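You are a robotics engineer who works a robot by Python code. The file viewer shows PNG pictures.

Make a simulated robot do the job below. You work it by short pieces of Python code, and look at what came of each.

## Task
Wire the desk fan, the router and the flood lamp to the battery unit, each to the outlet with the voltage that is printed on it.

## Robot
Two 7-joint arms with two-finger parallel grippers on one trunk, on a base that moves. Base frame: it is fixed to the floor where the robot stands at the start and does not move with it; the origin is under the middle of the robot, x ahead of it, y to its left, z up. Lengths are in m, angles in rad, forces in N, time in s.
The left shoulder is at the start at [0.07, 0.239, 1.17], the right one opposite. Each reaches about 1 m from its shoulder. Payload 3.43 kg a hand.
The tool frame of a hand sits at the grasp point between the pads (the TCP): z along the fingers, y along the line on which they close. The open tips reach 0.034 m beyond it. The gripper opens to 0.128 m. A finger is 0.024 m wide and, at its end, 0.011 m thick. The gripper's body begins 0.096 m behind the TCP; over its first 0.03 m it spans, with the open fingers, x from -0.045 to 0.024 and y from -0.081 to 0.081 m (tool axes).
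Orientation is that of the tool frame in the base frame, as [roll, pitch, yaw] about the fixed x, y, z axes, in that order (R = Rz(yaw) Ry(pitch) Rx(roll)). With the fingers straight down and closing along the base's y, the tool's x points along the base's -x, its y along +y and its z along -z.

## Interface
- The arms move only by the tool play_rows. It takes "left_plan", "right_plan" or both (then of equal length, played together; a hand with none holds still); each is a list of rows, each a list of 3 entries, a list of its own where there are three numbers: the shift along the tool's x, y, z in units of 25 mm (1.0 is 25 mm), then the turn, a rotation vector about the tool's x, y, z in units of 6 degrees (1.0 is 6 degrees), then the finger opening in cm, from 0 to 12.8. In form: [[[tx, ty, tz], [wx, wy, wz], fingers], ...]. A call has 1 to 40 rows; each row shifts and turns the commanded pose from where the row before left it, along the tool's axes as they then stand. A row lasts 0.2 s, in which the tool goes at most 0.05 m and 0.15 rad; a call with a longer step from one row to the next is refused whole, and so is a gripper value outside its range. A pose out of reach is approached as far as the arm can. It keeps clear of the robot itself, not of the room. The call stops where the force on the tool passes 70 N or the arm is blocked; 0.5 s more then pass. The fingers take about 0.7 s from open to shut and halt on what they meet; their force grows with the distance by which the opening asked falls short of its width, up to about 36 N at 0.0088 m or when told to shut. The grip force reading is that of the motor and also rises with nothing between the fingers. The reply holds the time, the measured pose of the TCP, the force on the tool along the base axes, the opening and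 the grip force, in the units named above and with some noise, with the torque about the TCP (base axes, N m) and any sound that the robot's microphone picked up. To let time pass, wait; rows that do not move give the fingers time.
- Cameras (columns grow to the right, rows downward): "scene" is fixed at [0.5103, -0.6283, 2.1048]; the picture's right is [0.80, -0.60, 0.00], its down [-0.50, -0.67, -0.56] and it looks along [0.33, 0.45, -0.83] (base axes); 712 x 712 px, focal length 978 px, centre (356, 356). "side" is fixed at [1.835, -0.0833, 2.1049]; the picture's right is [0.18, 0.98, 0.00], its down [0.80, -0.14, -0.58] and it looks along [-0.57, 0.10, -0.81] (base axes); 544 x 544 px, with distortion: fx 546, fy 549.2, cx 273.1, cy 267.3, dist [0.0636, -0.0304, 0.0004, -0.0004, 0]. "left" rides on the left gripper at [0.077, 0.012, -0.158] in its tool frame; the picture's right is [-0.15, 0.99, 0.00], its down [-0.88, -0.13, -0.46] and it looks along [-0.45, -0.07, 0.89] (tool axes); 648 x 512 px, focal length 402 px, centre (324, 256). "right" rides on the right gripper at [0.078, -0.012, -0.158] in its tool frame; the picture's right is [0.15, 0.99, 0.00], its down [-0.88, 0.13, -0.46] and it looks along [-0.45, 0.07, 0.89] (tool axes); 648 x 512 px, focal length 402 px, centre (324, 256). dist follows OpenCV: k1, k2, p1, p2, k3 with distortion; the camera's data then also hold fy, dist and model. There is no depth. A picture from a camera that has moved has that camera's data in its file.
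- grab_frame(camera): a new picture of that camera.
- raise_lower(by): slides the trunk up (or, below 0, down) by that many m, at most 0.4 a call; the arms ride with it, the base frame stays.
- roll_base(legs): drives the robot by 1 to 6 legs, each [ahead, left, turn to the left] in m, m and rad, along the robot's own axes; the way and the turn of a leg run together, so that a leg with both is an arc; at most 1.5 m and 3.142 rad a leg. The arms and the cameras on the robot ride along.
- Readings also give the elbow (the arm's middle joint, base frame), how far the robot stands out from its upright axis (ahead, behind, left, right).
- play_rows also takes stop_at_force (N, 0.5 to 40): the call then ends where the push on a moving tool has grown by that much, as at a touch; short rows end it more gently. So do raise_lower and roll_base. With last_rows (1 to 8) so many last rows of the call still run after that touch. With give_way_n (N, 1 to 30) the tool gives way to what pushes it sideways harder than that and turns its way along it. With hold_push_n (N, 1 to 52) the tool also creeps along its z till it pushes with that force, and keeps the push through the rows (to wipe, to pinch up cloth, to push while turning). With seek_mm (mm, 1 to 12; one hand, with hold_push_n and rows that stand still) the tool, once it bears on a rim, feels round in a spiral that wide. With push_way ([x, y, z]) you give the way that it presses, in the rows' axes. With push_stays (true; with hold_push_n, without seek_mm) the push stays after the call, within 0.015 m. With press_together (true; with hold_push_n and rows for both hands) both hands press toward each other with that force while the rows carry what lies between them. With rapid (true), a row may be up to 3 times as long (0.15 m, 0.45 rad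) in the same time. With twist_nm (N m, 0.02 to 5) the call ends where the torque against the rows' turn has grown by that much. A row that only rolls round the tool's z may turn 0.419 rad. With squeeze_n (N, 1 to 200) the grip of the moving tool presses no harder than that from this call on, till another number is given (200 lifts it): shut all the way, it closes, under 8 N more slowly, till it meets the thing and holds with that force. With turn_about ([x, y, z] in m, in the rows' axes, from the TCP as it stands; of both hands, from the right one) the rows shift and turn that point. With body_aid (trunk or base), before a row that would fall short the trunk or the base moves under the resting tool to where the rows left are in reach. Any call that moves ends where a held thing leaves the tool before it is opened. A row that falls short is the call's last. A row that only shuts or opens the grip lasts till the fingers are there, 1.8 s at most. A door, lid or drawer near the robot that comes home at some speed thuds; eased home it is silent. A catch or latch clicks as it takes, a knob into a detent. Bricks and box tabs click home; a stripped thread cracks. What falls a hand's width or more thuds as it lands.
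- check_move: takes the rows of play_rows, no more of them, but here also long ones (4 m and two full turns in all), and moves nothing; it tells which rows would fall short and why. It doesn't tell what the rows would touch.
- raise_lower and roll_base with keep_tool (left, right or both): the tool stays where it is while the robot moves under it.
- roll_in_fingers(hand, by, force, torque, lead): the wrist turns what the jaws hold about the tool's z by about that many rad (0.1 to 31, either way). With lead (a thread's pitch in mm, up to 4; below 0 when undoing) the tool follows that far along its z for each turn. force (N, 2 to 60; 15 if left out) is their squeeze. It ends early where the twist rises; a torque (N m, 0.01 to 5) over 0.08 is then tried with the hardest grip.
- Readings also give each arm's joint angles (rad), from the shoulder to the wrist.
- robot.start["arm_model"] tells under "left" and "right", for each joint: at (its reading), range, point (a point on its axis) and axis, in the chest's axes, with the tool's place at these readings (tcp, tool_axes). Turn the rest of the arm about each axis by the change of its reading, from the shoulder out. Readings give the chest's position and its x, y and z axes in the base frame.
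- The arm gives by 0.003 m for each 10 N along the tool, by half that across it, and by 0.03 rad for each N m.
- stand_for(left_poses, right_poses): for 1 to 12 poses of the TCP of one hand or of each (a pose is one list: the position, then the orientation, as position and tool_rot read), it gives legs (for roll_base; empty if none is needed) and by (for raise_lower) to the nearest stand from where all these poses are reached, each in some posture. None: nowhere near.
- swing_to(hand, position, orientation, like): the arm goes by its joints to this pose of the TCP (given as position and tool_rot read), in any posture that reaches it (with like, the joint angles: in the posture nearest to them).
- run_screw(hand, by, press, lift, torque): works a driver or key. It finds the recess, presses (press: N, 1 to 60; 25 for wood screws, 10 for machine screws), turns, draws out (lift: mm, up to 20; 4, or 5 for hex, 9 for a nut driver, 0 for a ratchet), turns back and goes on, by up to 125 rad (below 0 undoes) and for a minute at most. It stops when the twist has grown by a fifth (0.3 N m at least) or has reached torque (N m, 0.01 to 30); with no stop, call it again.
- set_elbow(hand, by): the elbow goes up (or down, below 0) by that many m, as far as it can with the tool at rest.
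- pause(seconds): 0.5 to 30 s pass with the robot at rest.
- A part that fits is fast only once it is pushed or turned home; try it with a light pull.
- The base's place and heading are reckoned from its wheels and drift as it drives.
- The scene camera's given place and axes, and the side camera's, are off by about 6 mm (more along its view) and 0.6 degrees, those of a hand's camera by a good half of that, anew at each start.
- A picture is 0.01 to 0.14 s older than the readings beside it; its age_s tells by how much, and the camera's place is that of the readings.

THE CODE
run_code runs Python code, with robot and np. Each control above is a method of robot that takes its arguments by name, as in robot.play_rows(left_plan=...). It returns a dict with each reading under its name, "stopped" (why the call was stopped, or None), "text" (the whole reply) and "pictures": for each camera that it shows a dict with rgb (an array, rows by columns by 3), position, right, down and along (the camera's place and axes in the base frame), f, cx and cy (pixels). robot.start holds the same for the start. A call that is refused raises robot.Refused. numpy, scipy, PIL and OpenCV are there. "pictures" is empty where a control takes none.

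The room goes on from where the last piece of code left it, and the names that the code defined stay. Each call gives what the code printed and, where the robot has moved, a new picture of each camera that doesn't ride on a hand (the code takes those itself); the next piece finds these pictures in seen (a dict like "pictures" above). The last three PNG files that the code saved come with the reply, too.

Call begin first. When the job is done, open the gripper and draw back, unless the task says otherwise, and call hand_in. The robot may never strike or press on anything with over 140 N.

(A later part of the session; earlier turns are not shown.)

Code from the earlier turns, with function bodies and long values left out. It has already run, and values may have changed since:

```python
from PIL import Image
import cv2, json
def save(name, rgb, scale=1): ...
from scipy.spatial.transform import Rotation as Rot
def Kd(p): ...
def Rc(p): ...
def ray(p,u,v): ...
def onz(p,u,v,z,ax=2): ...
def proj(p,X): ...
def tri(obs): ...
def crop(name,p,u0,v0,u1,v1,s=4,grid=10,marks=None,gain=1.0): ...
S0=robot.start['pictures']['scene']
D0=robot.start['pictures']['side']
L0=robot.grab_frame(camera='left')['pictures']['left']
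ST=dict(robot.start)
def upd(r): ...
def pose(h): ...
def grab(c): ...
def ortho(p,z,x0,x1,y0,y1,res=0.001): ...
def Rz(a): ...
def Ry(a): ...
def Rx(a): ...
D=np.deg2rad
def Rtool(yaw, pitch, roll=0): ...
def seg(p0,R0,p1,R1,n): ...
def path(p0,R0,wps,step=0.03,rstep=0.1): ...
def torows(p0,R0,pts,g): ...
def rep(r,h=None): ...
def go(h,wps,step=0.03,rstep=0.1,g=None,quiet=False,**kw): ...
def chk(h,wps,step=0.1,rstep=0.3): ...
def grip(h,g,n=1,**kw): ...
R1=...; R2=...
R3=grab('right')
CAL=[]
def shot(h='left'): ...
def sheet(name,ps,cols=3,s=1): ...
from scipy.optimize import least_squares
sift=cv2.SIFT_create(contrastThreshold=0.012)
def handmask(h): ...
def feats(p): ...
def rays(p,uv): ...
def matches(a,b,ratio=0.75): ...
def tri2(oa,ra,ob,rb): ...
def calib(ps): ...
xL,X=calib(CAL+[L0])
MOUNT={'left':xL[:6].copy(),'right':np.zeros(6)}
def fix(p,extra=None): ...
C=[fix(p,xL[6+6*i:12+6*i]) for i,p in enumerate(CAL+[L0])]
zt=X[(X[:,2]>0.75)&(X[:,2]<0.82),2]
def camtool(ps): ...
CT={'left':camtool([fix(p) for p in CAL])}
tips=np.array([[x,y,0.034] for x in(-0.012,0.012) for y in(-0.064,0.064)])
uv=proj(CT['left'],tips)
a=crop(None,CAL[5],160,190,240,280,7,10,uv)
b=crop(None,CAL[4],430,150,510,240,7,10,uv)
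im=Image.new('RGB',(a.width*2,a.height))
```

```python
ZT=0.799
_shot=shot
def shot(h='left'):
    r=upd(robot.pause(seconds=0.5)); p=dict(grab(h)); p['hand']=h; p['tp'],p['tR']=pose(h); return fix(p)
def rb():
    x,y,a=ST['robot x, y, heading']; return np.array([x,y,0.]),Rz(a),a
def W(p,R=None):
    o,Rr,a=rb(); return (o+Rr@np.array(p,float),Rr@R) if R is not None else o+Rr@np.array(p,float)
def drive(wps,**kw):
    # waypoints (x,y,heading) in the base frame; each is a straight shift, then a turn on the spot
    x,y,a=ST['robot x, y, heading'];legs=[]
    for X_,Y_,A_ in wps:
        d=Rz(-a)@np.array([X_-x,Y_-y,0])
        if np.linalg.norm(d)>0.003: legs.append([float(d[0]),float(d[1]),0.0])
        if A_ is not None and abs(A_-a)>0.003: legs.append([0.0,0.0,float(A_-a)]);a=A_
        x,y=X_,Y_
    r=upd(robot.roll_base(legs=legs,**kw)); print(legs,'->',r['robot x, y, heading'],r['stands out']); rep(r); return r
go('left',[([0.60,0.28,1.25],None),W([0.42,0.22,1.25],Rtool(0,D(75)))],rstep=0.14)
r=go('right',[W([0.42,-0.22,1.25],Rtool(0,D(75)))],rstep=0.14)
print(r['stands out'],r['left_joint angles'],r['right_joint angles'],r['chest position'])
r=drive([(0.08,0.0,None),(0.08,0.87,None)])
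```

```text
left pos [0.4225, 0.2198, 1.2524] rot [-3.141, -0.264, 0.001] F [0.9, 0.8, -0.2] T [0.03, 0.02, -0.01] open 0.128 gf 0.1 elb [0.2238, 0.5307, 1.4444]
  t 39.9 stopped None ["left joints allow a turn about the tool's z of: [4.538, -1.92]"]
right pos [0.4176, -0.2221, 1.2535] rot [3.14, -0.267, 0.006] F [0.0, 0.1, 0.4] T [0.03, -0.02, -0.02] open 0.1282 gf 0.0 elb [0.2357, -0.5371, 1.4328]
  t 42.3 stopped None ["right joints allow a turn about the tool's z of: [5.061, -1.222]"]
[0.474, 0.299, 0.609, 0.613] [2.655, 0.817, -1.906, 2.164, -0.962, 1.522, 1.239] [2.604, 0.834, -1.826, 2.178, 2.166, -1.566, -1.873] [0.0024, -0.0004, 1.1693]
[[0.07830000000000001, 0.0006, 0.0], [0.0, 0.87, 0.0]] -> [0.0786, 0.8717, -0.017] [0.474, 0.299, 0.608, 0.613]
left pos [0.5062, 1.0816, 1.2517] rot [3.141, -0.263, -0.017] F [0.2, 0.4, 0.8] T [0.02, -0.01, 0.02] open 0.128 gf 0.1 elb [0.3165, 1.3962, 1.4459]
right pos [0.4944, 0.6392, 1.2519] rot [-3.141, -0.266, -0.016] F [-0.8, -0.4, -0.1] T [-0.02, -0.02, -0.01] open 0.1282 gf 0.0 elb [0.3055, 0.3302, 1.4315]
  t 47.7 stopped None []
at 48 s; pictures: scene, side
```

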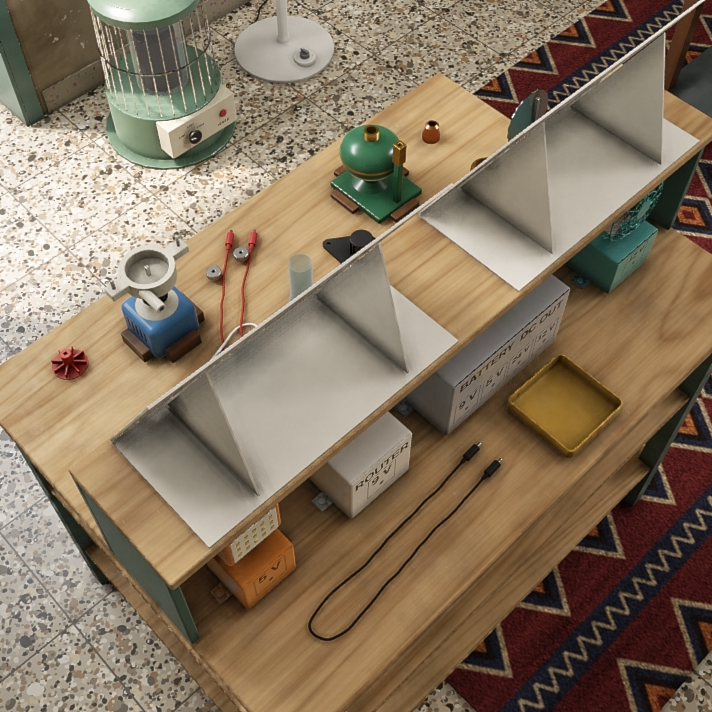

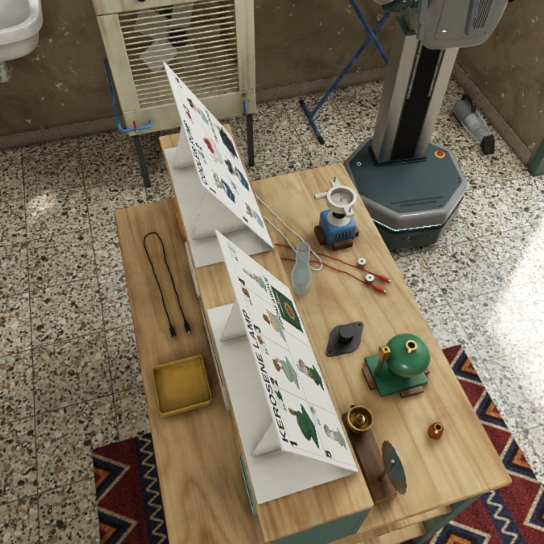

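```python
r=drive([(0.40,0.86,D(-84)),(0.72,0.86,None)])
A1=shot('left');A2=shot('right')
sheet('a.png',[A1,A2],2,1.4)
```

```text
[[0.32155244923826304, -0.0062347725599466485, 0.0], [0.0, 0.0, -1.449076571675237], [0.0334491082456491, 0.31824700651784743, 0.0]] -> [0.7245, 0.8682, -1.458] [0.471, 0.301, 0.605, 0.613]
left pos [0.9904, 0.468, 1.2528] rot [3.14, -0.261, -1.458] F [-0.4, 0.8, -0.4] T [0.02, 0.01, 0.0] open 0.128 gf 0.1 elb [1.2854, 0.6926, 1.4347]
right pos [0.551, 0.4223, 1.2533] rot [3.139, -0.266, -1.454] F [-0.5, 0.3, -0.3] T [0.01, 0.03, 0.0] open 0.1282 gf 0.1 elb [0.2333, 0.5571, 1.4383]
  t 56.1 stopped None []
at 57 s; pictures: scene, side, a.png
```

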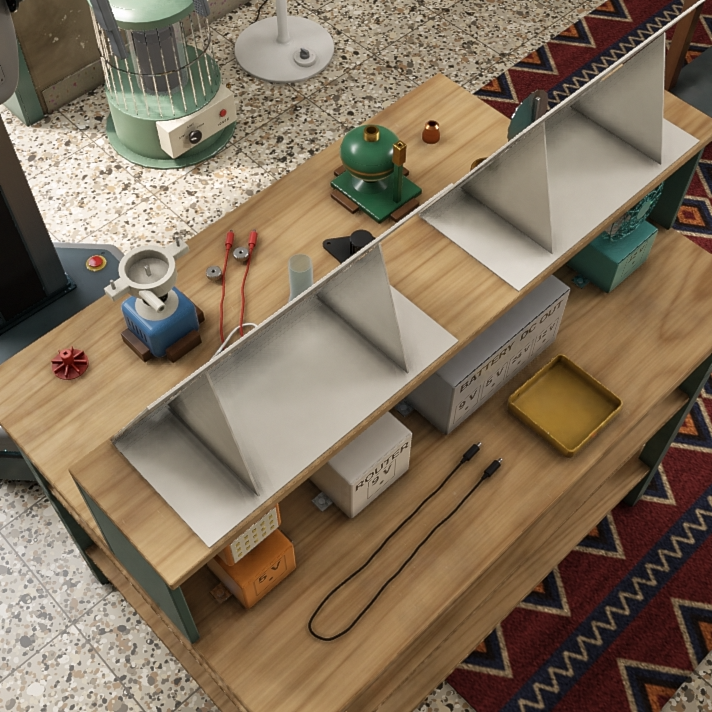

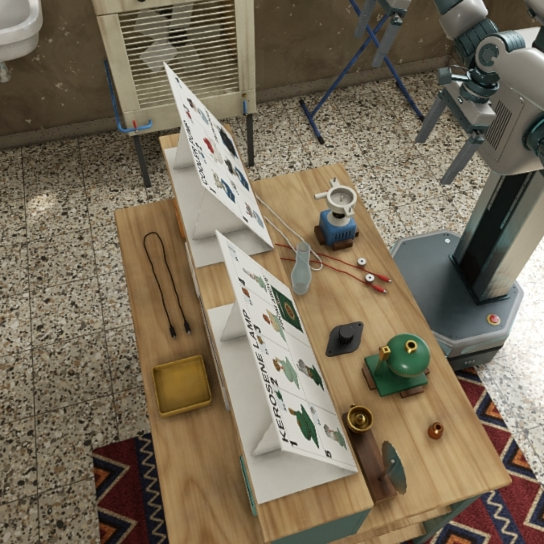

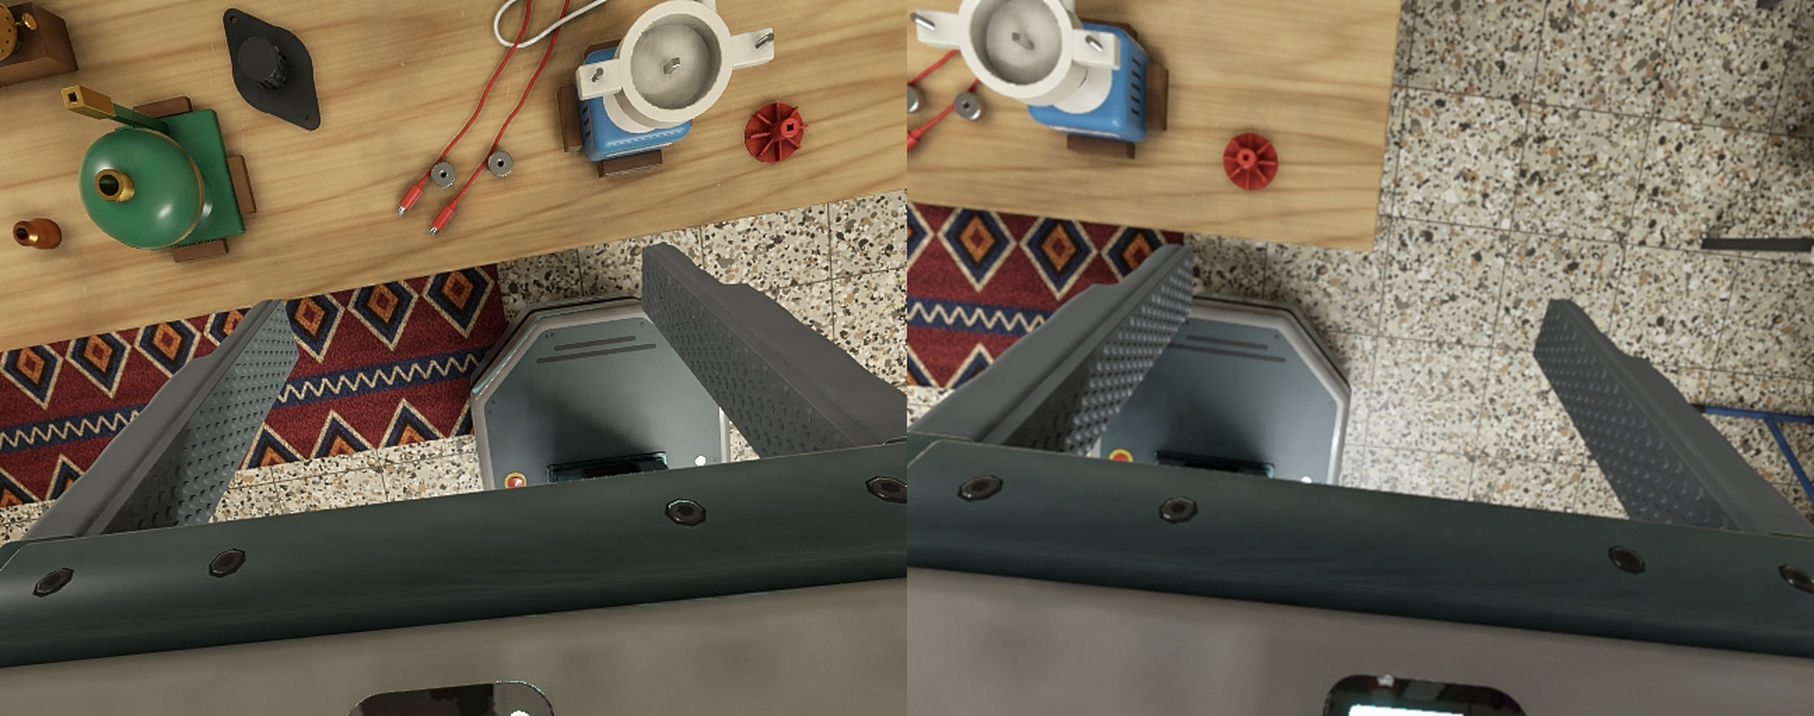

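```python
CORR={'R':np.eye(3),'t':np.zeros(3)}   # odometry frame -> room frame
def pose(h):
    return CORR['R']@np.array(ST[h+'_position'],float)+CORR['t'],CORR['R']@Rot.from_euler('xyz',ST[h+'_tool_rot']).as_matrix()
def rb():
    x,y,a=ST['robot x, y, heading']; a2=a+np.arctan2(CORR['R'][1,0],CORR['R'][0,0])
    return CORR['R']@np.array([x,y,0.])+CORR['t'],Rz(a2),a2
def xf(p,R,t):
    q=dict(p); q['position']=R@p['position']+t
    for k in('right','down','along'): q[k]=R@p[k]
    if 'tp' in p: q['tp']=R@p['tp']+t;q['tR']=R@p['tR']
    return q
def shot(h='left',wait=0.5):
    upd(robot.pause(seconds=wait)); p=xf(grab(h),CORR['R'],CORR['t']); p['hand']=h; p['tp'],p['tR']=pose(h); return fix(p)
def drive(wps,**kw):
    o,_,a=rb();x,y=o[:2];legs=[]
    for X_,Y_,A_ in wps:
        d=Rz(-a)@np.array([X_-x,Y_-y,0])
        if np.linalg.norm(d)>0.003: legs.append([float(d[0]),float(d[1]),0.0])
        if A_ is not None and abs(A_-a)>0.003: legs.append([0.0,0.0,float(A_-a)]);a=A_
        x,y=X_,Y_
    r=upd(robot.roll_base(legs=legs,**kw)); print(np.round(legs,3).tolist(),'-> room',rb()[0],rb()[2],r['stands out']); rep(r); return r
def plane(p,uv,z):
    r=rays(p,uv)@Rc(p).T; return p['position']+r*((z-p['position'][2])/r[:,2])[:,None]
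def reloc(p,refs,zs=(0.799,0.002),apply=True,tol=0.0025):
    A=[];B=[]
    for q in refs:
        ua,ub=matches(p,q,0.8)
        if len(ua)==0: continue
        for z in zs:
            a=plane(p,ua,z)[:,:2];b=plane(q,ub,z)[:,:2];ok=np.linalg.norm(a-b,axis=1)<0.12
            A.append(a[ok]);B.append(b[ok])
    A=np.vstack(A);B=np.vstack(B);rng=np.random.default_rng(0)
    def fit(a,b):
        a0=a-a.mean(0);b0=b-b.mean(0);th=np.arctan2((a0[:,0]*b0[:,1]-a0[:,1]*b0[:,0]).sum(),(a0*b0).sum())
        R=Rz(th)[:2,:2];return th,R,b.mean(0)-R@a.mean(0)
    best=np.zeros(len(A),bool)
    for _ in range(2000):
        i=rng.choice(len(A),2,replace=False);th,R,t=fit(A[i],B[i])
        if abs(th)>0.12: continue
        ok=np.linalg.norm(A@R.T+t-B,axis=1)<tol
        if ok.sum()>best.sum(): best=ok
    th,R,t=fit(A[best],B[best]);c=A[best].mean(0)
    print('inliers',best.sum(),'of',len(A),'turn',round(th,4),'shift at',c,'=',R@c+t-c,'spread',A[best].std(0))
    R3=Rz(th);t3=np.r_[t,0]
    if apply: CORR['t']=R3@CORR['t']+t3;CORR['R']=R3@CORR['R']
    return xf(p,R3,t3)
reloc(A1,C,zs=(0.002,),apply=False)
A1=reloc(A1,C,zs=(0.799,))
print(rb())
CR=[shot('right')]
for p,R in [([0.62,0.36,1.13],Rtool(D(-60),D(65))),([0.68,0.40,1.12],Rtool(D(-130),D(60))),([0.60,0.45,1.10],Rtool(D(-50),D(45))),([0.62,0.34,1.15],Rtool(D(0),D(80))),([0.60,0.32,1.15],Rtool(D(-110),D(80)))]:
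    c=chk('right',[(p,R)])
    if 'every row' in c['text']:
        go('right',[(p,R)],rstep=0.14,quiet=True);CR.append(shot('right'))
sheet('a.png',CR)
xR,X=calib(CR)
print('floor z',np.median(X[X[:,2]<0.3,2]),'table',np.median(X[(X[:,2]>0.78)&(X[:,2]<0.82),2]))
```

```text
inliers 594 of 654 turn -0.0271 shift at [0.9156 0.8184] = [-0.003  -0.0182] spread [0.5827 0.2219]
inliers 248 of 432 turn -0.0278 shift at [0.881  0.3321] = [-0.0172 -0.0182] spread [0.1833 0.0631]
(array([0.7227, 0.8541, 0.    ]), array([[ 0.0849,  0.9964,  0.    ],
       [-0.9964,  0.0849, -0.    ],
       [-0.    ,  0.    ,  1.    ]]), np.float64(-1.4857621080994692))
2 rows: every row is in reach
5 rows: every row is in reach
5 rows: right hand would fall short: row 2, 3, 4, 5 (row 2: joint 4 at its end (1 is at the shoulder); short by 0.007 m and 0.087 rad; the last pose is in reach with the trunk moved by -0.2 m; with body_aid the robot looks for a place from which the rows are in reach)
8 rows: right hand would fall short: row 8 (row 8: joint 6, 7 at its end (1 is at the shoulder); short by 0.006 m and 0.105 rad; another posture of the arm reaches the last pose; with body_aid the robot looks for a place from which the rows are in reach)
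2 rows: every row is in reach
n 5323 med 0.07093343158580664 px; mount [-0.0026  0.003  -0.0035 -0.0002 -0.0026 -0.0077] sd [0.0005 0.0006 0.0019 0.0011 0.001  0.0023]
[[ 0.0002 -0.0001  0.0001  0.0008 -0.0005  0.0002]
 [-0.0001  0.0001 -0.0004 -0.0006  0.0002  0.0004]
 [ 0.0003 -0.0001  0.0006 -0.001  -0.0006 -0.0002]
 [-0.0005  0.0002 -0.0002  0.0004  0.0011  0.    ]]
floor z -0.0005707363716815905 table 0.799055983943127
at 65 s; pictures: scene, side, a.png
```

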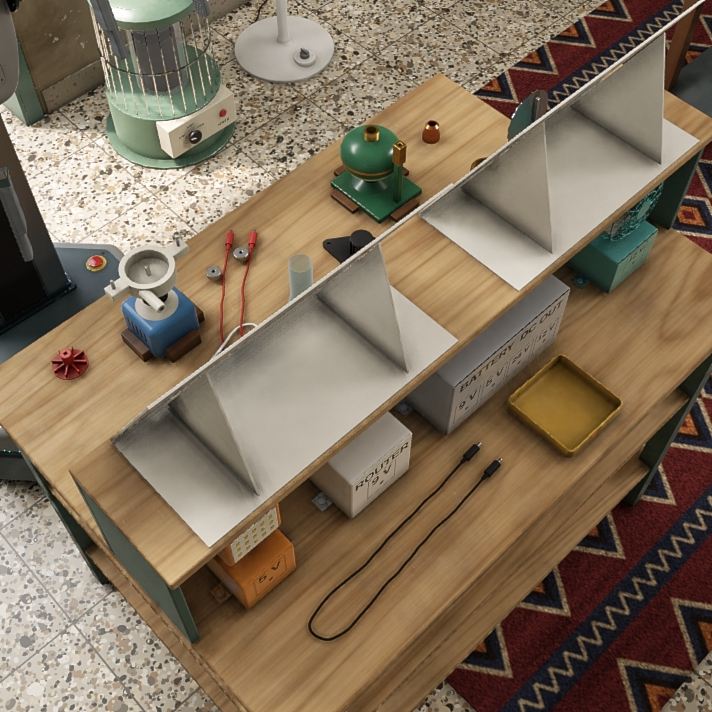

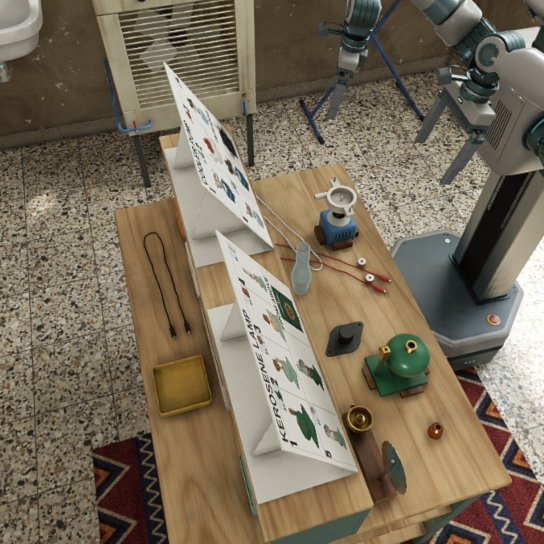

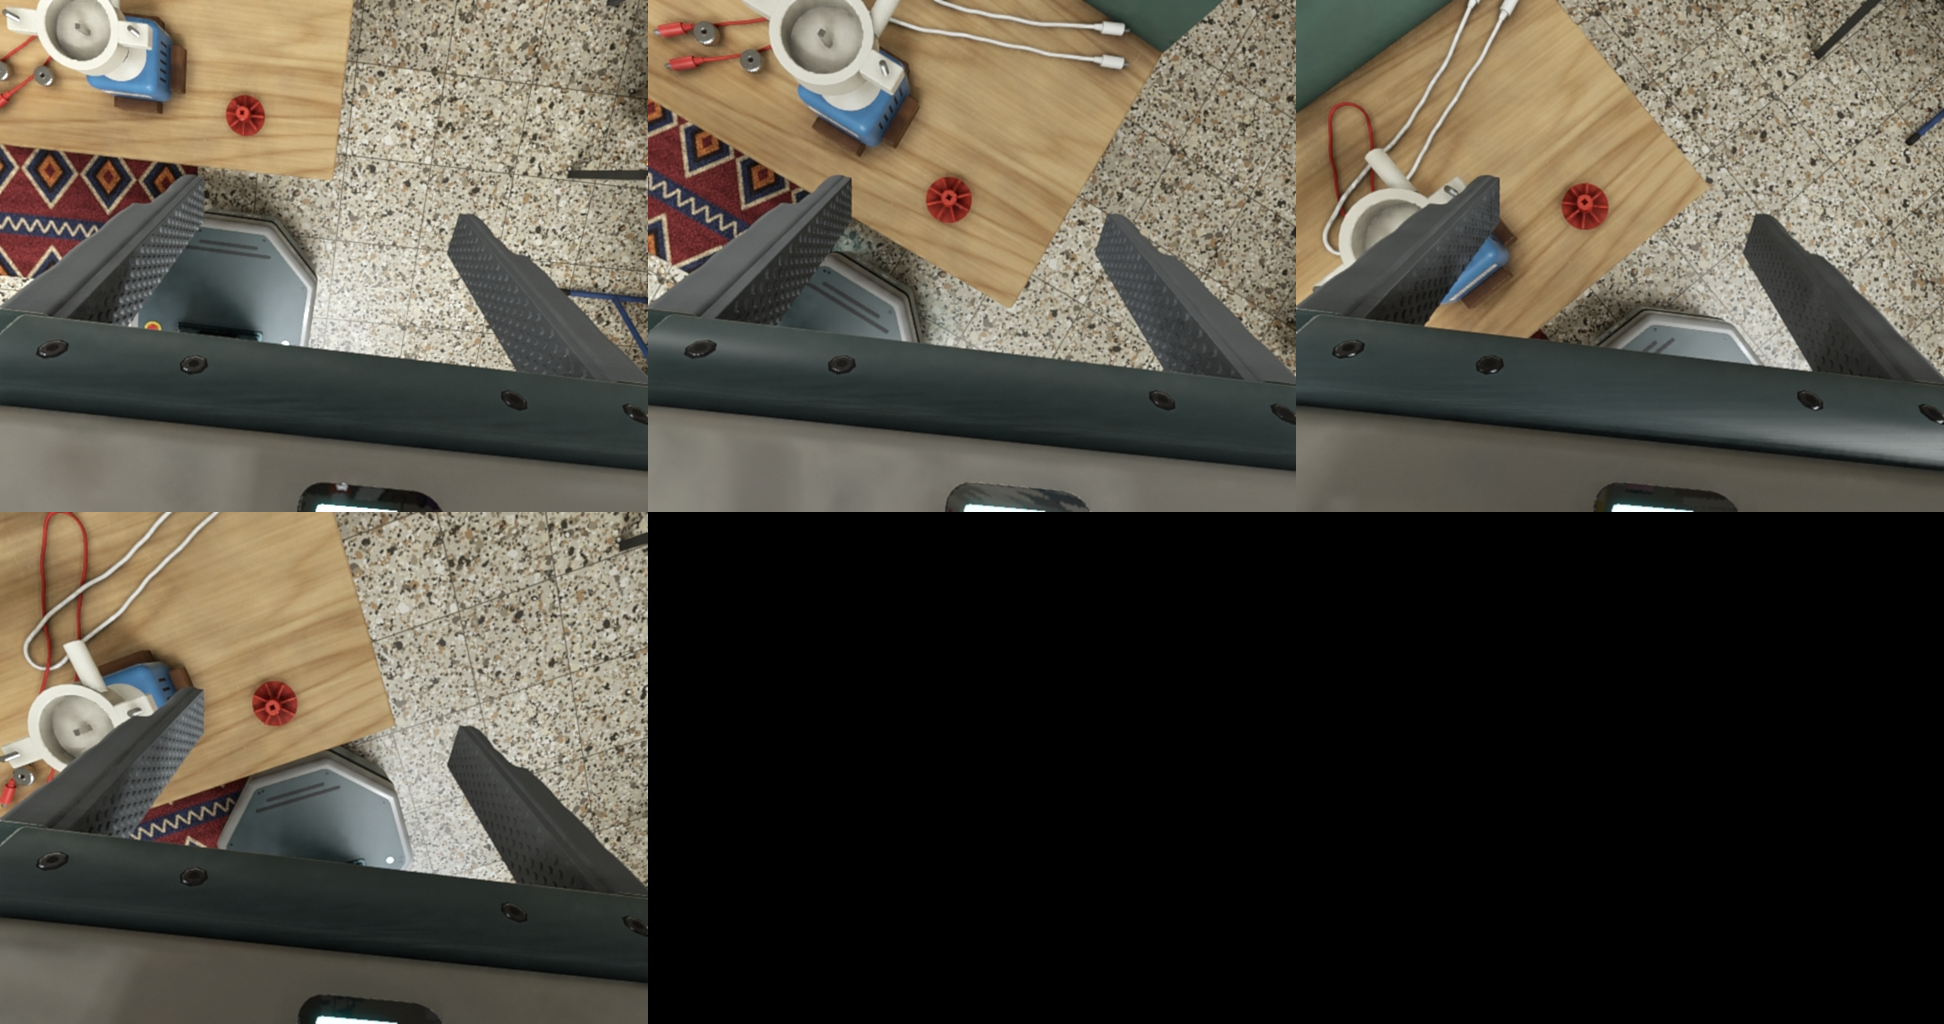

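```python
MOUNT['right']=xR[:6].copy()
CRf=[fix(p['raw']) for p in CR]
CT['right']=camtool(CRf);print(CT['right'])
uv=proj(CT['right'],tips)
a=crop(None,CRf[0],140,150,220,240,6,10,uv);b=crop(None,CRf[0],420,190,500,280,6,10,uv)
im=Image.new('RGB',(a.width*2,a.height));im.paste(a,(0,0));im.paste(b,(a.width,0));im.save('c.png')
go('right',[([0.56,0.30,1.12],Rtool(D(-75),D(45)))],rstep=0.14)
go('left',[([1.02,0.33,1.14],Rtool(D(-110),D(48)))],rstep=0.14)
B1=shot('left');B2=shot('right')
save('a.png',B1['rgb'],2);save('b.png',B2['rgb'],2)
```

```text
{'position': array([ 0.0765, -0.0138, -0.162 ]), 'right': array([0.151 , 0.9885, 0.0059]), 'down': array([-0.8795,  0.1371, -0.4558]), 'along': array([-0.4514,  0.0636,  0.8901]), 'f': 401.5, 'cx': 324.0, 'cy': 256.0}
right pos [0.5782, 0.3098, 1.1227] rot [3.14, -0.786, -1.276] F [-0.1, -1.0, 0.7] T [0.01, 0.01, -0.01] open 0.1282 gf 0.1 elb [0.2094, 0.4957, 1.3484]
  t 67.5 stopped None ["right joints allow a turn about the tool's z of: [4.712, -1.571]"]
left pos [1.0345, 0.3503, 1.1418] rot [-3.139, -0.733, -1.895] F [-0.3, 0.3, 0.0] T [0.04, 0.0, -0.02] open 0.128 gf 0.1 elb [1.366, 0.6988, 1.2968]
  t 69.3 stopped None ["left joints allow a turn about the tool's z of: [3.84, -2.094]"]
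at 70 s; pictures: scene, side, c.png, a.png, b.png
```

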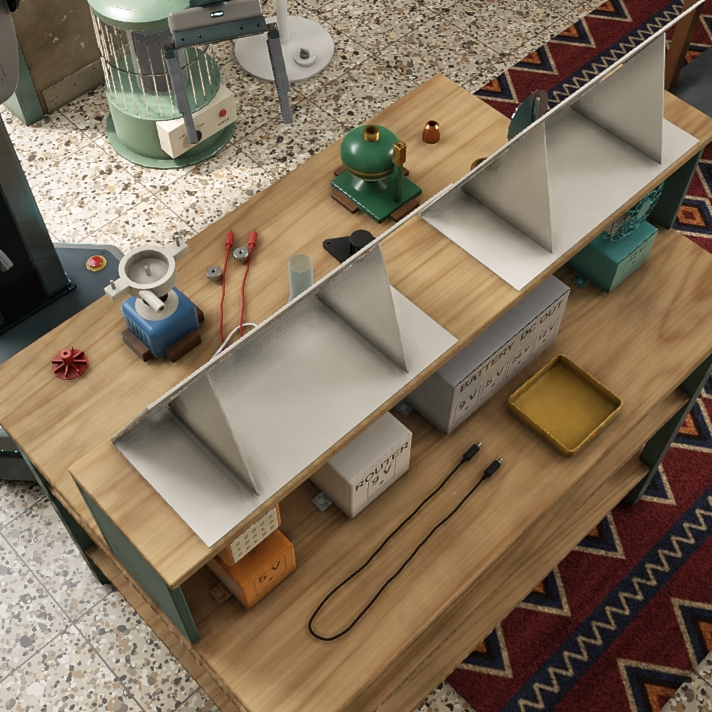

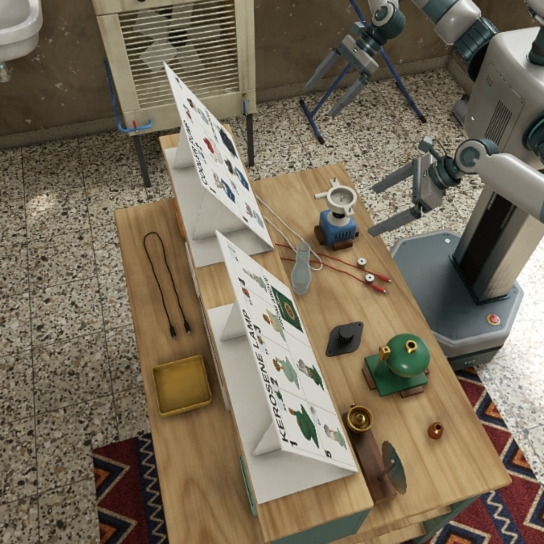

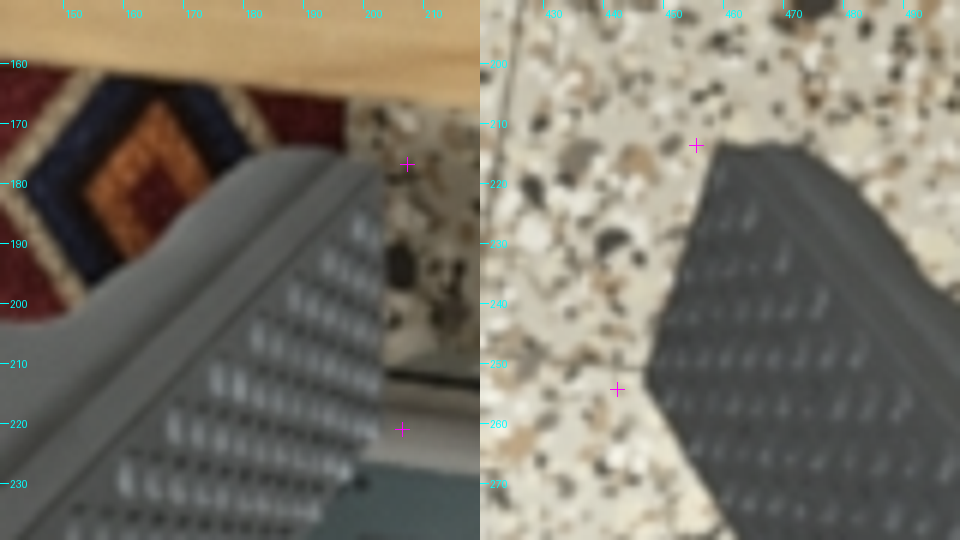

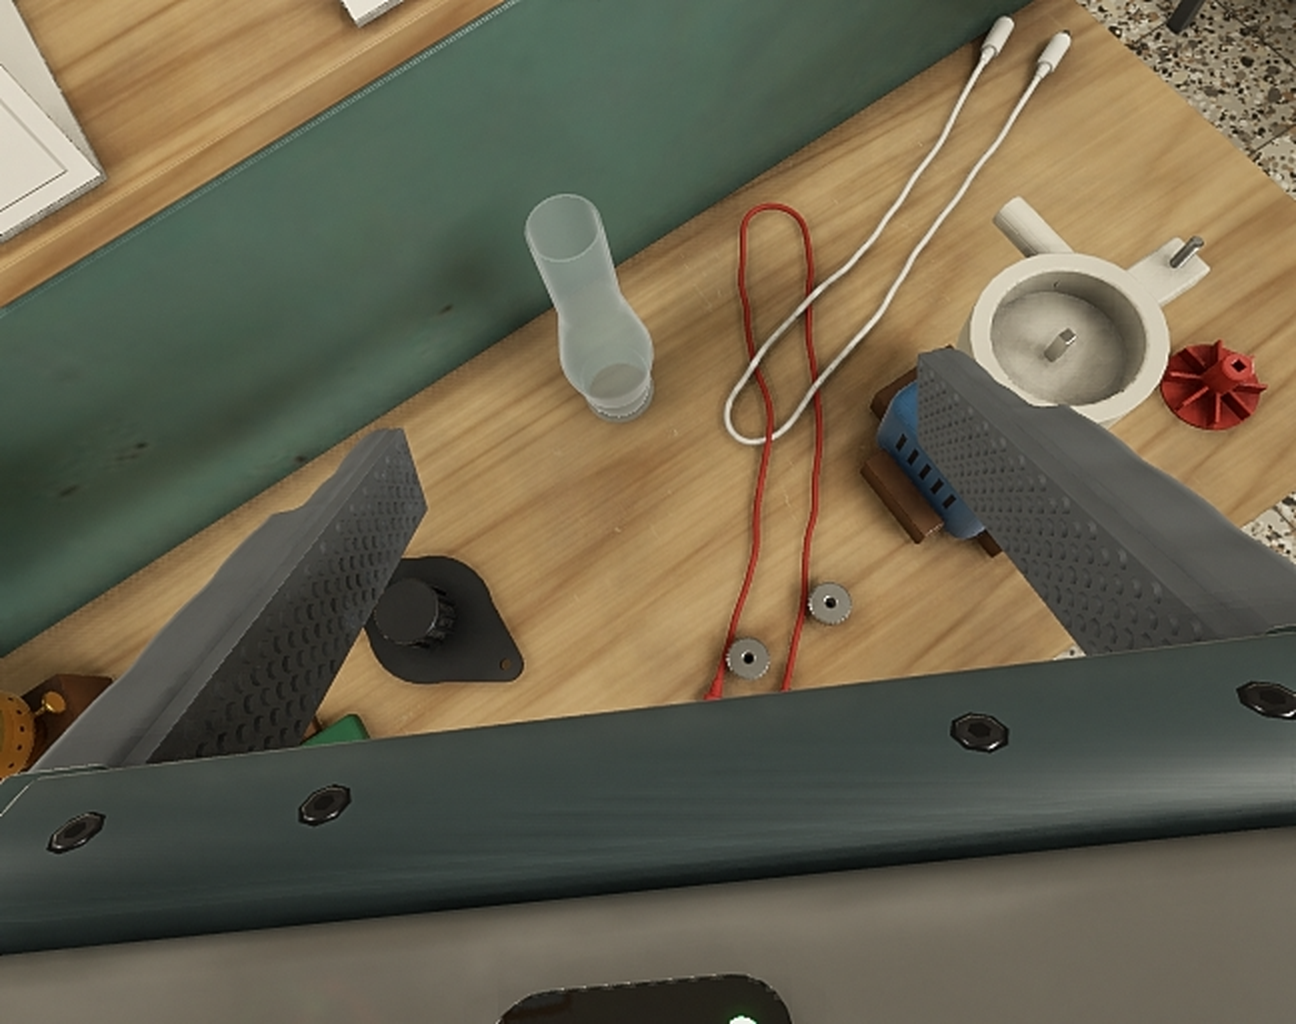

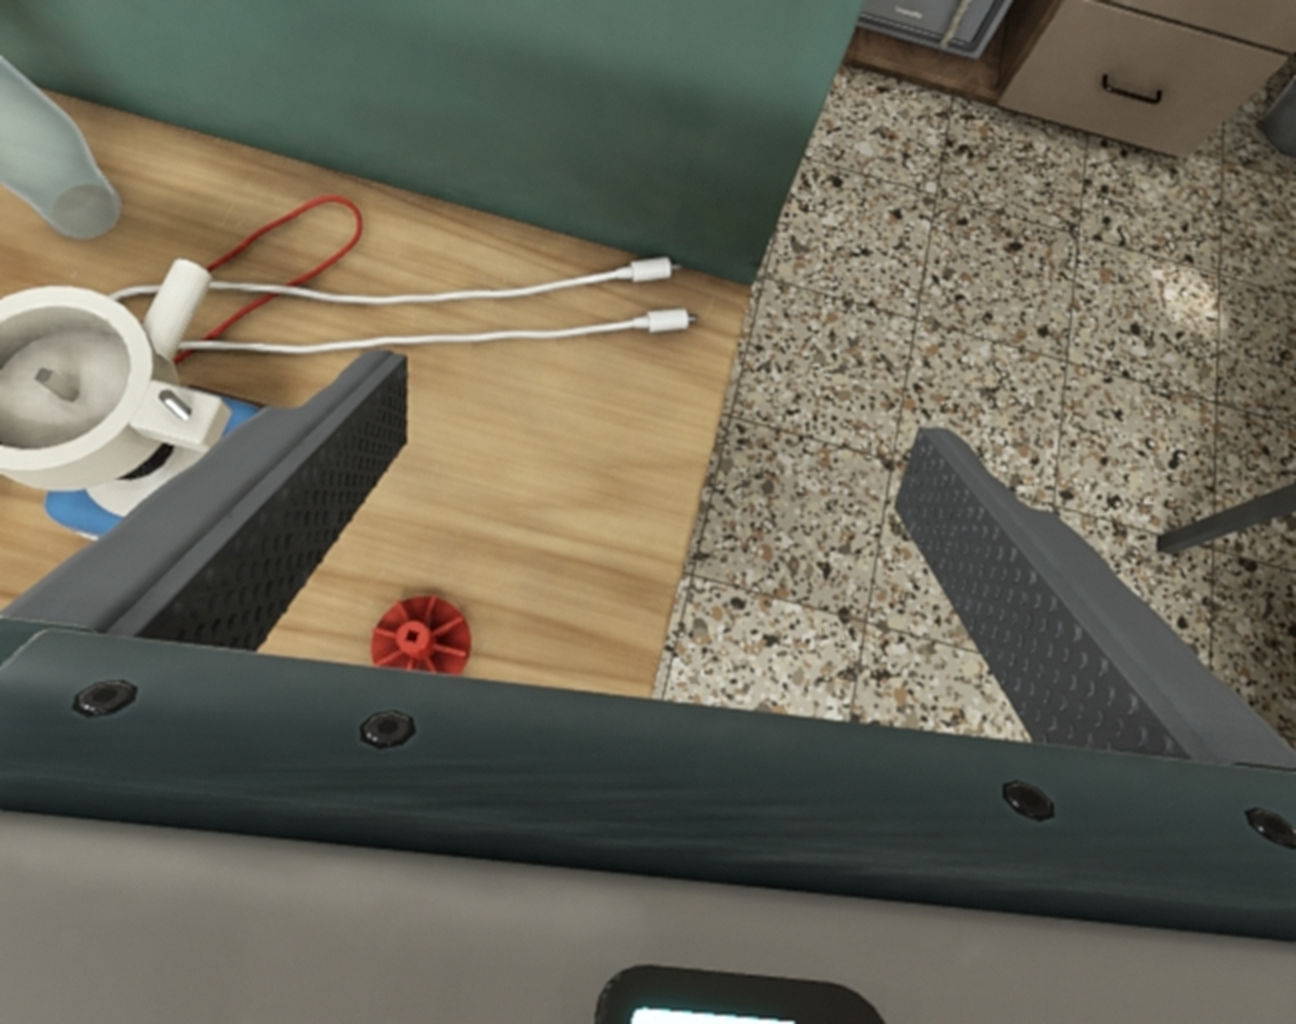

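```python
MOUNT['right'][2]=0.0015
CRf=[fix(p['raw']) for p in CR];CT['right']=camtool(CRf);B2=fix(B2['raw'])
w=[onz(B2,757/2,283/2,ZT),onz(B2,60/2,95/2,ZT),onz(B1,0,657/2,ZT),onz(B1,1030/2,0,ZT)];print(np.array(w))
print('edge',onz(C[2],1299-1296,128,ZT),onz(C[2],1755-1296,337,ZT),onz(A1,0,352/1.4,ZT),onz(A1,905/1.4,190/1.4,ZT))
TH=np.arctan2(*(w[2]-w[3])[1::-1]);print('angle',TH,np.rad2deg(TH))
O=np.array([w[0][0],w[0][1],0.])   # table frame: origin at the wall's near end, u along the table, v towards +y
RT=Rz(TH)
def T(u,v,z): return O+RT@np.array([u,v,z],float)
def iT(p): return (np.array(p,float)-O)@RT
print('shelf edge low',iT(onz(B1,0,310/2,1.03)),iT(onz(B1,520/2,0,1.03)),'card corner',iT(onz(B1,105/2,178/2,1.048)),iT(onz(B1,358/2,25/2,1.048)))
print('chimney base',iT(onz(B1,620/2,392/2,ZT)),iT(onz(B2,83/2,208/2,ZT)),'top',iT(onz(B1,563/2,228/2,0.985)),iT(tri([(B1,563/2,228/2),(S0,300,263),(D0,303,246)])[0]))
print('spout',iT(tri([(B1,1007/2,208/2),(B2,193/2,265/2)])[0]),'stud',iT(tri([(B1,1196/2,241/2),(B2,166/2,393/2)])[0]),'shaft',iT(tri([(B1,1067/2,334/2),(B2,45/2,374/2)])[0]))
print('stud2',iT(tri([(C[0],292,195),(C[2],1484-1296,63),(C[3],257,531-512)])[0]))
print('lamp top',iT(tri([(S0,372,131),(D0,411,345)])[0]),'post',iT(tri([(S0,400,143),(D0,386,349)])[0]),'cover',iT(onz(B1,408/2,610/2,0.83)))
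for n,p in dict(nut1=[0.9435,0.3419,0.8123],nut2=[1.0046,0.3494,0.8104],imp=[0.6629,0.328,0.83],corner=[0.6054,-0.3679,0.7954],shelf=[0.5825,-0.1875,1.0446],card=[0.6471,-0.1357,1.3185],farc=[1.575,0.517,0.8]).items(): print(n,iT(p))
def orthoT(p,z,u0,u1,v0,v1,res=0.001,marks=None):
    return ortho(xf(p,RT.T,-RT.T@O),z,u0,u1,v0,v1,res)
orthoT(B1,0.801,-0.02,0.62,-0.02,0.40,0.0005).save('a.png')
orthoT(S0,0.80,-0.05,1.15,-0.42,0.42,0.001).save('b.png')
```

```text
[[0.558  0.0066 0.799 ]
 [1.0591 0.078  0.799 ]
 [1.4584 0.1186 0.799 ]
 [0.5913 0.0138 0.799 ]]
edge [1.1455 0.4688 0.799 ] [0.5176 0.381  0.799 ] [1.5351 0.5145 0.799 ] [0.5252 0.3931 0.799 ]
angle 0.12028943114282566 6.892076724513437
shelf edge low [0.6753 0.0038 1.03  ] [0.4157 0.0077 1.03  ] card corner [ 0.6043 -0.0061  1.048 ] [ 0.4827 -0.0059  1.048 ]
chimney base [0.4528 0.0883 0.799 ] [0.4505 0.0909 0.799 ] top [0.4518 0.0853 0.985 ] [0.4481 0.0878 0.9865]
spout [0.2649 0.1853 0.9519] stud [0.2324 0.2554 0.9792] shaft [0.2922 0.2556 0.9614]
stud2 [0.352  0.256  0.9783]
lamp top [0.7603 0.2601 0.9219] post [0.7604 0.1922 0.9406] cover [0.642  0.1472 0.83  ]
nut1 [0.423  0.2866 0.8123]
nut2 [0.4845 0.2867 0.8104]
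imp [0.1427 0.3065 0.83  ]
corner [ 0.0021 -0.3775  0.7954]
shelf [ 0.0011 -0.1957  1.0446]
card [ 0.0714 -0.152   1.3185]
farc [1.0709 0.3847 0.8   ]
at 70 s; pictures: a.png, b.png
```

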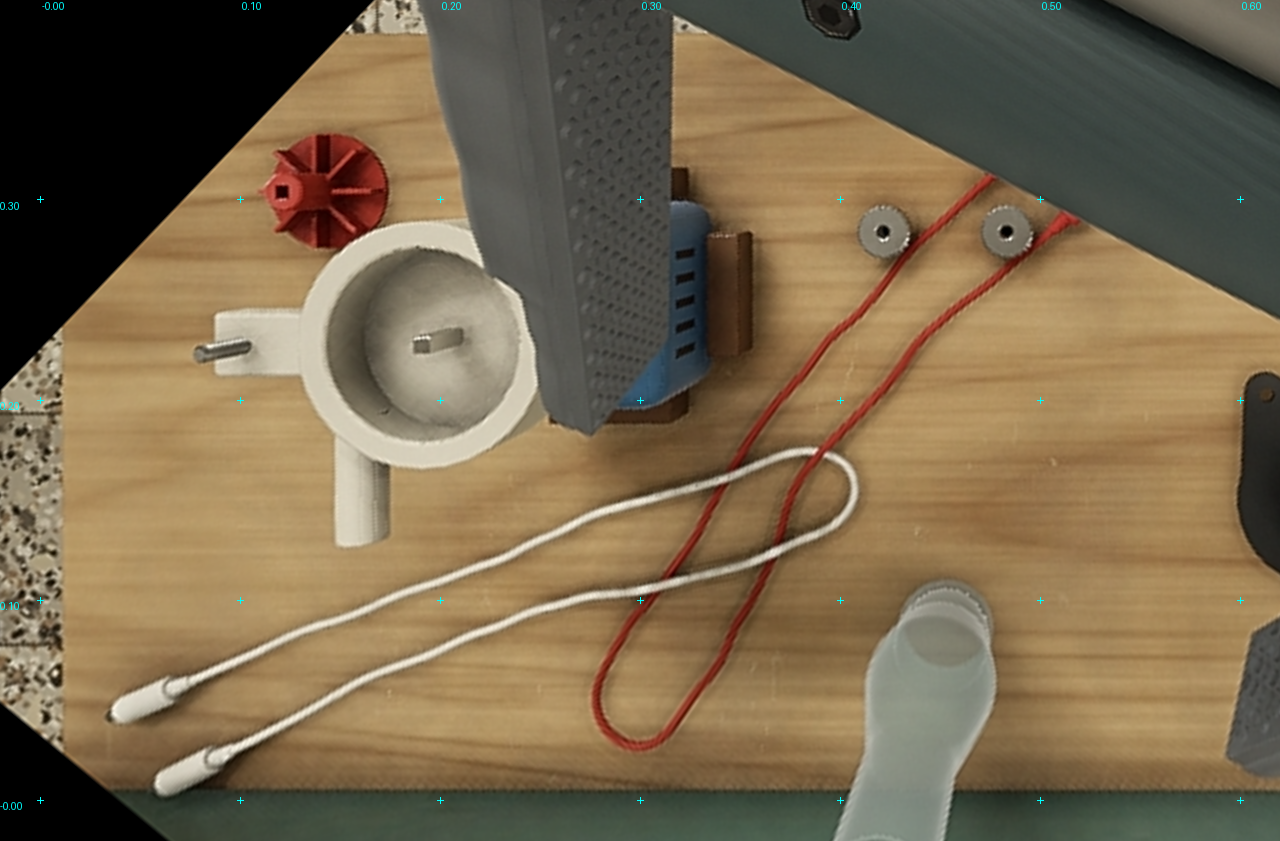

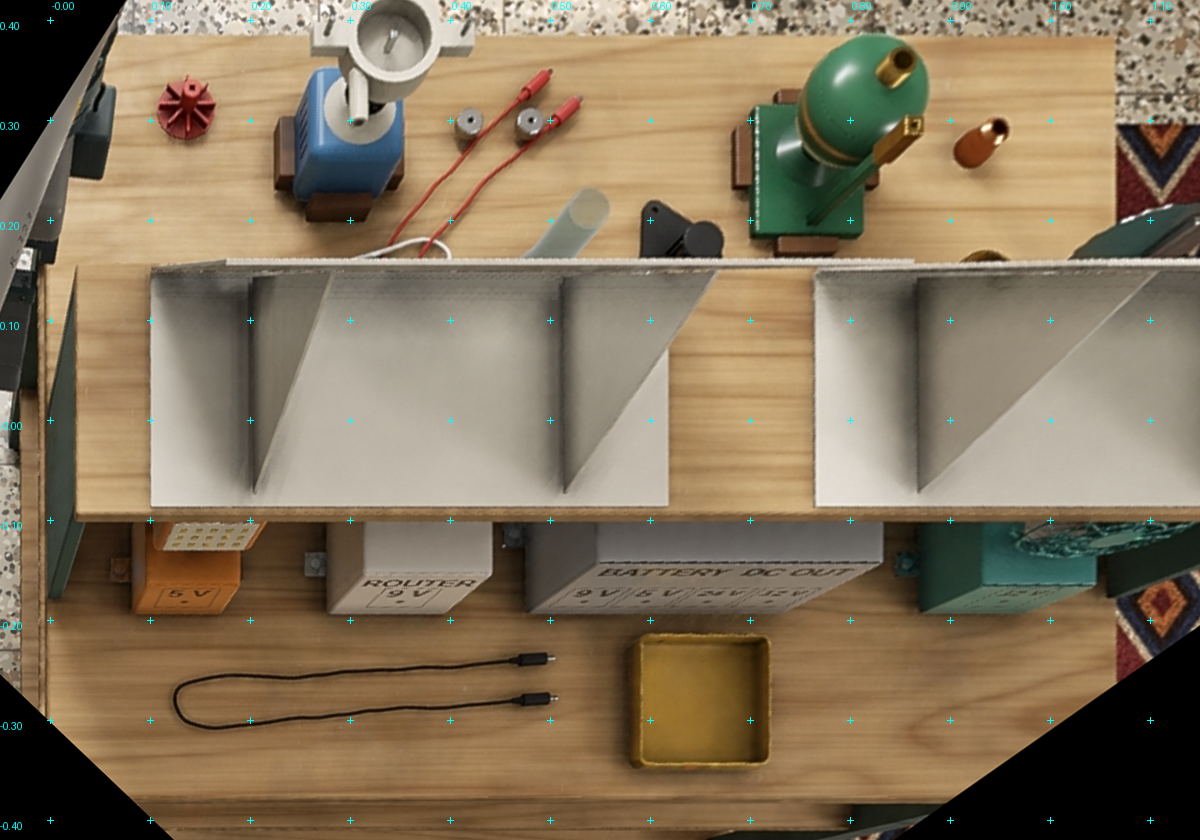

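```python
_R=RT.T;_t=-RT.T@O
CORR['t']=_R@CORR['t']+_t;CORR['R']=_R@CORR['R']
C=[xf(p,_R,_t) for p in C];A1=xf(A1,_R,_t);B1=xf(B1,_R,_t);B2=xf(B2,_R,_t);CRf=[xf(p,_R,_t) for p in CRf]
def fixed(name): return xf(seen[name],_R,_t)
S0t=xf(S0,_R,_t);D0t=xf(D0,_R,_t);R2t=xf(R2,_R,_t);R3t=xf(R3,_R,_t);R1t=xf(R1,_R,_t)
def boxpts(lo,hi,s=0.008):
    g=np.stack(np.meshgrid(*[np.linspace(a,b,max(2,int(np.ceil((b-a)/s))+1)) for a,b in zip(lo,hi)],indexing='ij'),-1)
    m=np.zeros(g.shape[:3],bool);m[[0,-1]]=1;m[:,[0,-1]]=1;m[:,:,[0,-1]]=1
    return g[m]
def handpts(h,op):
    P={};a=op/2;s=1 if h=='left' else -1
    f=np.vstack([boxpts([-.012,a,0.0],[.012,a+.011,.034]),boxpts([-.013,a,-.06],[.013,a+.018,0.0]),boxpts([-.02,a,-.096],[.016,min(a+.028,0.085),-.06])])
    P['finger']=np.vstack([f,f*[1,-1,1]])
    P['body']=np.vstack([boxpts([-.045,-.081,-.126],[.024,.081,-.096]),boxpts([-.05,-.06,-.18],[.04,.06,-.126])])
    P['cam']=boxpts([.03,s*.012-.027,-.20],[.105,s*.012+.027,-.14])
    th=np.linspace(0,2*np.pi,20,endpoint=False)
    P['wrist']=np.array([[.055*np.cos(t),.055*np.sin(t),z] for t in th for z in np.arange(-.29,-.17,.015)])
    return P
BOX={'wall':([0.005,-0.02,0.79],[1.08,0.007,1.045]),'shelf':([0.0,-0.2,1.025],[1.08,0.007,1.05]),
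 'side1':([0.0,-0.2,0.79],[0.025,0,1.03]),'side2':([1.055,-0.2,0.79],[1.08,0,1.03]),
 'pumpbase':([0.225,0.19,0.79],[0.358,0.322,0.88]),'ears':([0.22,0.242,0.935],[0.364,0.27,0.982]),'spout':([0.255,0.183,0.94],[0.276,0.25,0.963]),
 'lampK':([0.68,0.165,0.79],[0.83,0.33,0.945]),'cover':([0.595,0.10,0.79],[0.68,0.22,0.835]),
 'flood':([0.075,-0.195,0.79],[0.18,-0.08,0.98]),'router':([0.275,-0.195,0.79],[0.392,-0.08,0.91]),'battery':([0.475,-0.195,0.79],[0.75,-0.06,0.93]),'fan':([0.86,-0.195,0.79],[0.99,-0.08,1.0]),
 'tray':([0.58,-0.35,0.79],[0.712,-0.218,0.828])}
for k in range(6):
    z0=1.045+k*0.047; BOX['card%d'%k]=([0.06,-0.19,z0],[1.03,0.0-0.025*k,z0+0.047])
CYL={'chimney':(0.452,0.088,0.028,0.79,0.987),'bowl':(0.292,0.256,0.047,0.88,0.968),'imp':(0.143,0.306,0.03,0.79,0.833),'nut1':(0.423,0.2866,0.013,0.79,0.812),'nut2':(0.4845,0.2867,0.013,0.79,0.812)}
def clear(h,p,R,op=0.03,n=3,skip=()):
    out=[]
    for part,P in handpts(h,op).items():
        Q=P@R.T+p
        for k,(lo,hi) in BOX.items():
            if k in skip: continue
            d=np.maximum(np.array(lo)-Q,Q-np.array(hi)); out.append((float((np.linalg.norm(np.maximum(d,0),axis=1)+np.minimum(d.max(1),0)).min()),part,k))
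        for k,(x,y,r,z0,z1) in CYL.items():
            if k in skip: continue
            d=np.c_[np.hypot(Q[:,0]-x,Q[:,1]-y)-r,np.maximum(z0-Q[:,2],Q[:,2]-z1)]; out.append((float((np.linalg.norm(np.maximum(d,0),axis=1)+np.minimum(d.max(1),0)).min()),part,k))
    out.sort(); return [(round(a,3),b,c) for a,b,c in out[:n]]
def pclear(h,wps,op=0.03,start=None,skip=()):
    p0,R0=start or pose(h)
    for i,w in enumerate(wps):
        pts=path(p0,R0,[w],0.02,0.12); res=sorted(sum([clear(h,p,R,op,1,skip) for p,R in pts],[])); p0,R0=pts[-1]
        print(i,p0,'min',res[0],'end',clear(h,p0,R0,op,2,skip))
TIP=np.array([0,0,0.029])
def tipat(p,R,off=TIP): return (np.array(p,float)-R@off,R)
def Rlean(yaw,pitch,roll): # roll about the horizontal heading axis
    return Rot.from_rotvec(roll*np.array([np.cos(yaw),np.sin(yaw),0])).as_matrix()@Rtool(yaw,pitch)
print(pose('left'),rb())
wpsA=[tipat([0.56,0.36,1.08],Rtool(D(-150),D(85))),tipat([0.56,0.36,1.06],Rtool(D(-240),D(90))),tipat([0.525,0.305,0.95],Rtool(D(44),D(90)))]
wpsB=[tipat([0.525,0.305,0.805],Rtool(D(44),D(90))),tipat([0.52,0.27,0.87],Rtool(D(50),D(90))),tipat([0.47,0.23,0.95],Rtool(D(80),D(90))),tipat([0.39,0.17,0.99],Rtool(D(140),D(90))),
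 tipat([0.30,0.115,0.98],Rlean(D(190),D(90),D(10))),tipat([0.21,0.095,0.92],Rlean(D(195),D(90),D(20))),tipat([0.165,0.08,0.81],Rlean(D(200),D(85),D(22)))]
pclear('left',wpsA+wpsB)
chk('left',wpsA+wpsB)
```

```text
(array([0.4954, 0.2638, 1.1414]), array([[-0.3355, -0.8936, -0.2983],
       [-0.6616,  0.4489, -0.6006],
       [ 0.6706, -0.0041, -0.7418]])) (array([0.2652, 0.8216, 0.    ]), array([[-0.0352,  0.9994,  0.    ],
       [-0.9994, -0.0352, -0.    ],
       [-0.    ,  0.    ,  1.    ]]), np.float64(-1.6060515392422947))
0 [0.5622 0.3613 1.1089] min (0.162, 'finger', 'lampK') end [(0.162, 'finger', 'lampK'), (0.223, 'finger', 'ears')]
1 [0.56  0.36  1.089] min (0.147, 'finger', 'lampK') end [(0.147, 'finger', 'lampK'), (0.203, 'finger', 'ears')]
2 [0.525 0.305 0.979] min (0.12, 'finger', 'lampK') end [(0.127, 'finger', 'lampK'), (0.133, 'body', 'ears')]
3 [0.525 0.305 0.834] min (0.017, 'finger', 'nut2') end [(0.017, 'finger', 'nut2'), (0.063, 'cam', 'lampK')]
4 [0.52  0.27  0.899] min (0.01, 'finger', 'nut2') end [(0.053, 'finger', 'nut2'), (0.069, 'body', 'ears')]
5 [0.47  0.23  0.979] min (0.061, 'body', 'ears') end [(0.073, 'finger', 'ears'), (0.096, 'body', 'ears')]
6 [0.39  0.17  1.019] min (0.052, 'finger', 'ears') end [(0.056, 'finger', 'ears'), (0.06, 'finger', 'chimney')]
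7 [0.2991 0.12   1.0086] min (0.044, 'finger', 'spout') end [(0.047, 'finger', 'spout'), (0.059, 'body', 'card0')]
8 [0.2074 0.1046 0.9473] min (0.035, 'body', 'ears') end [(0.035, 'body', 'ears'), (0.052, 'body', 'bowl')]
9 [0.1637 0.091  0.8368] min (0.023, 'body', 'ears') end [(0.039, 'body', 'ears'), (0.043, 'body', 'wall')]
30 rows: every row is in reach
at 70 s; pictures: scene, side
```

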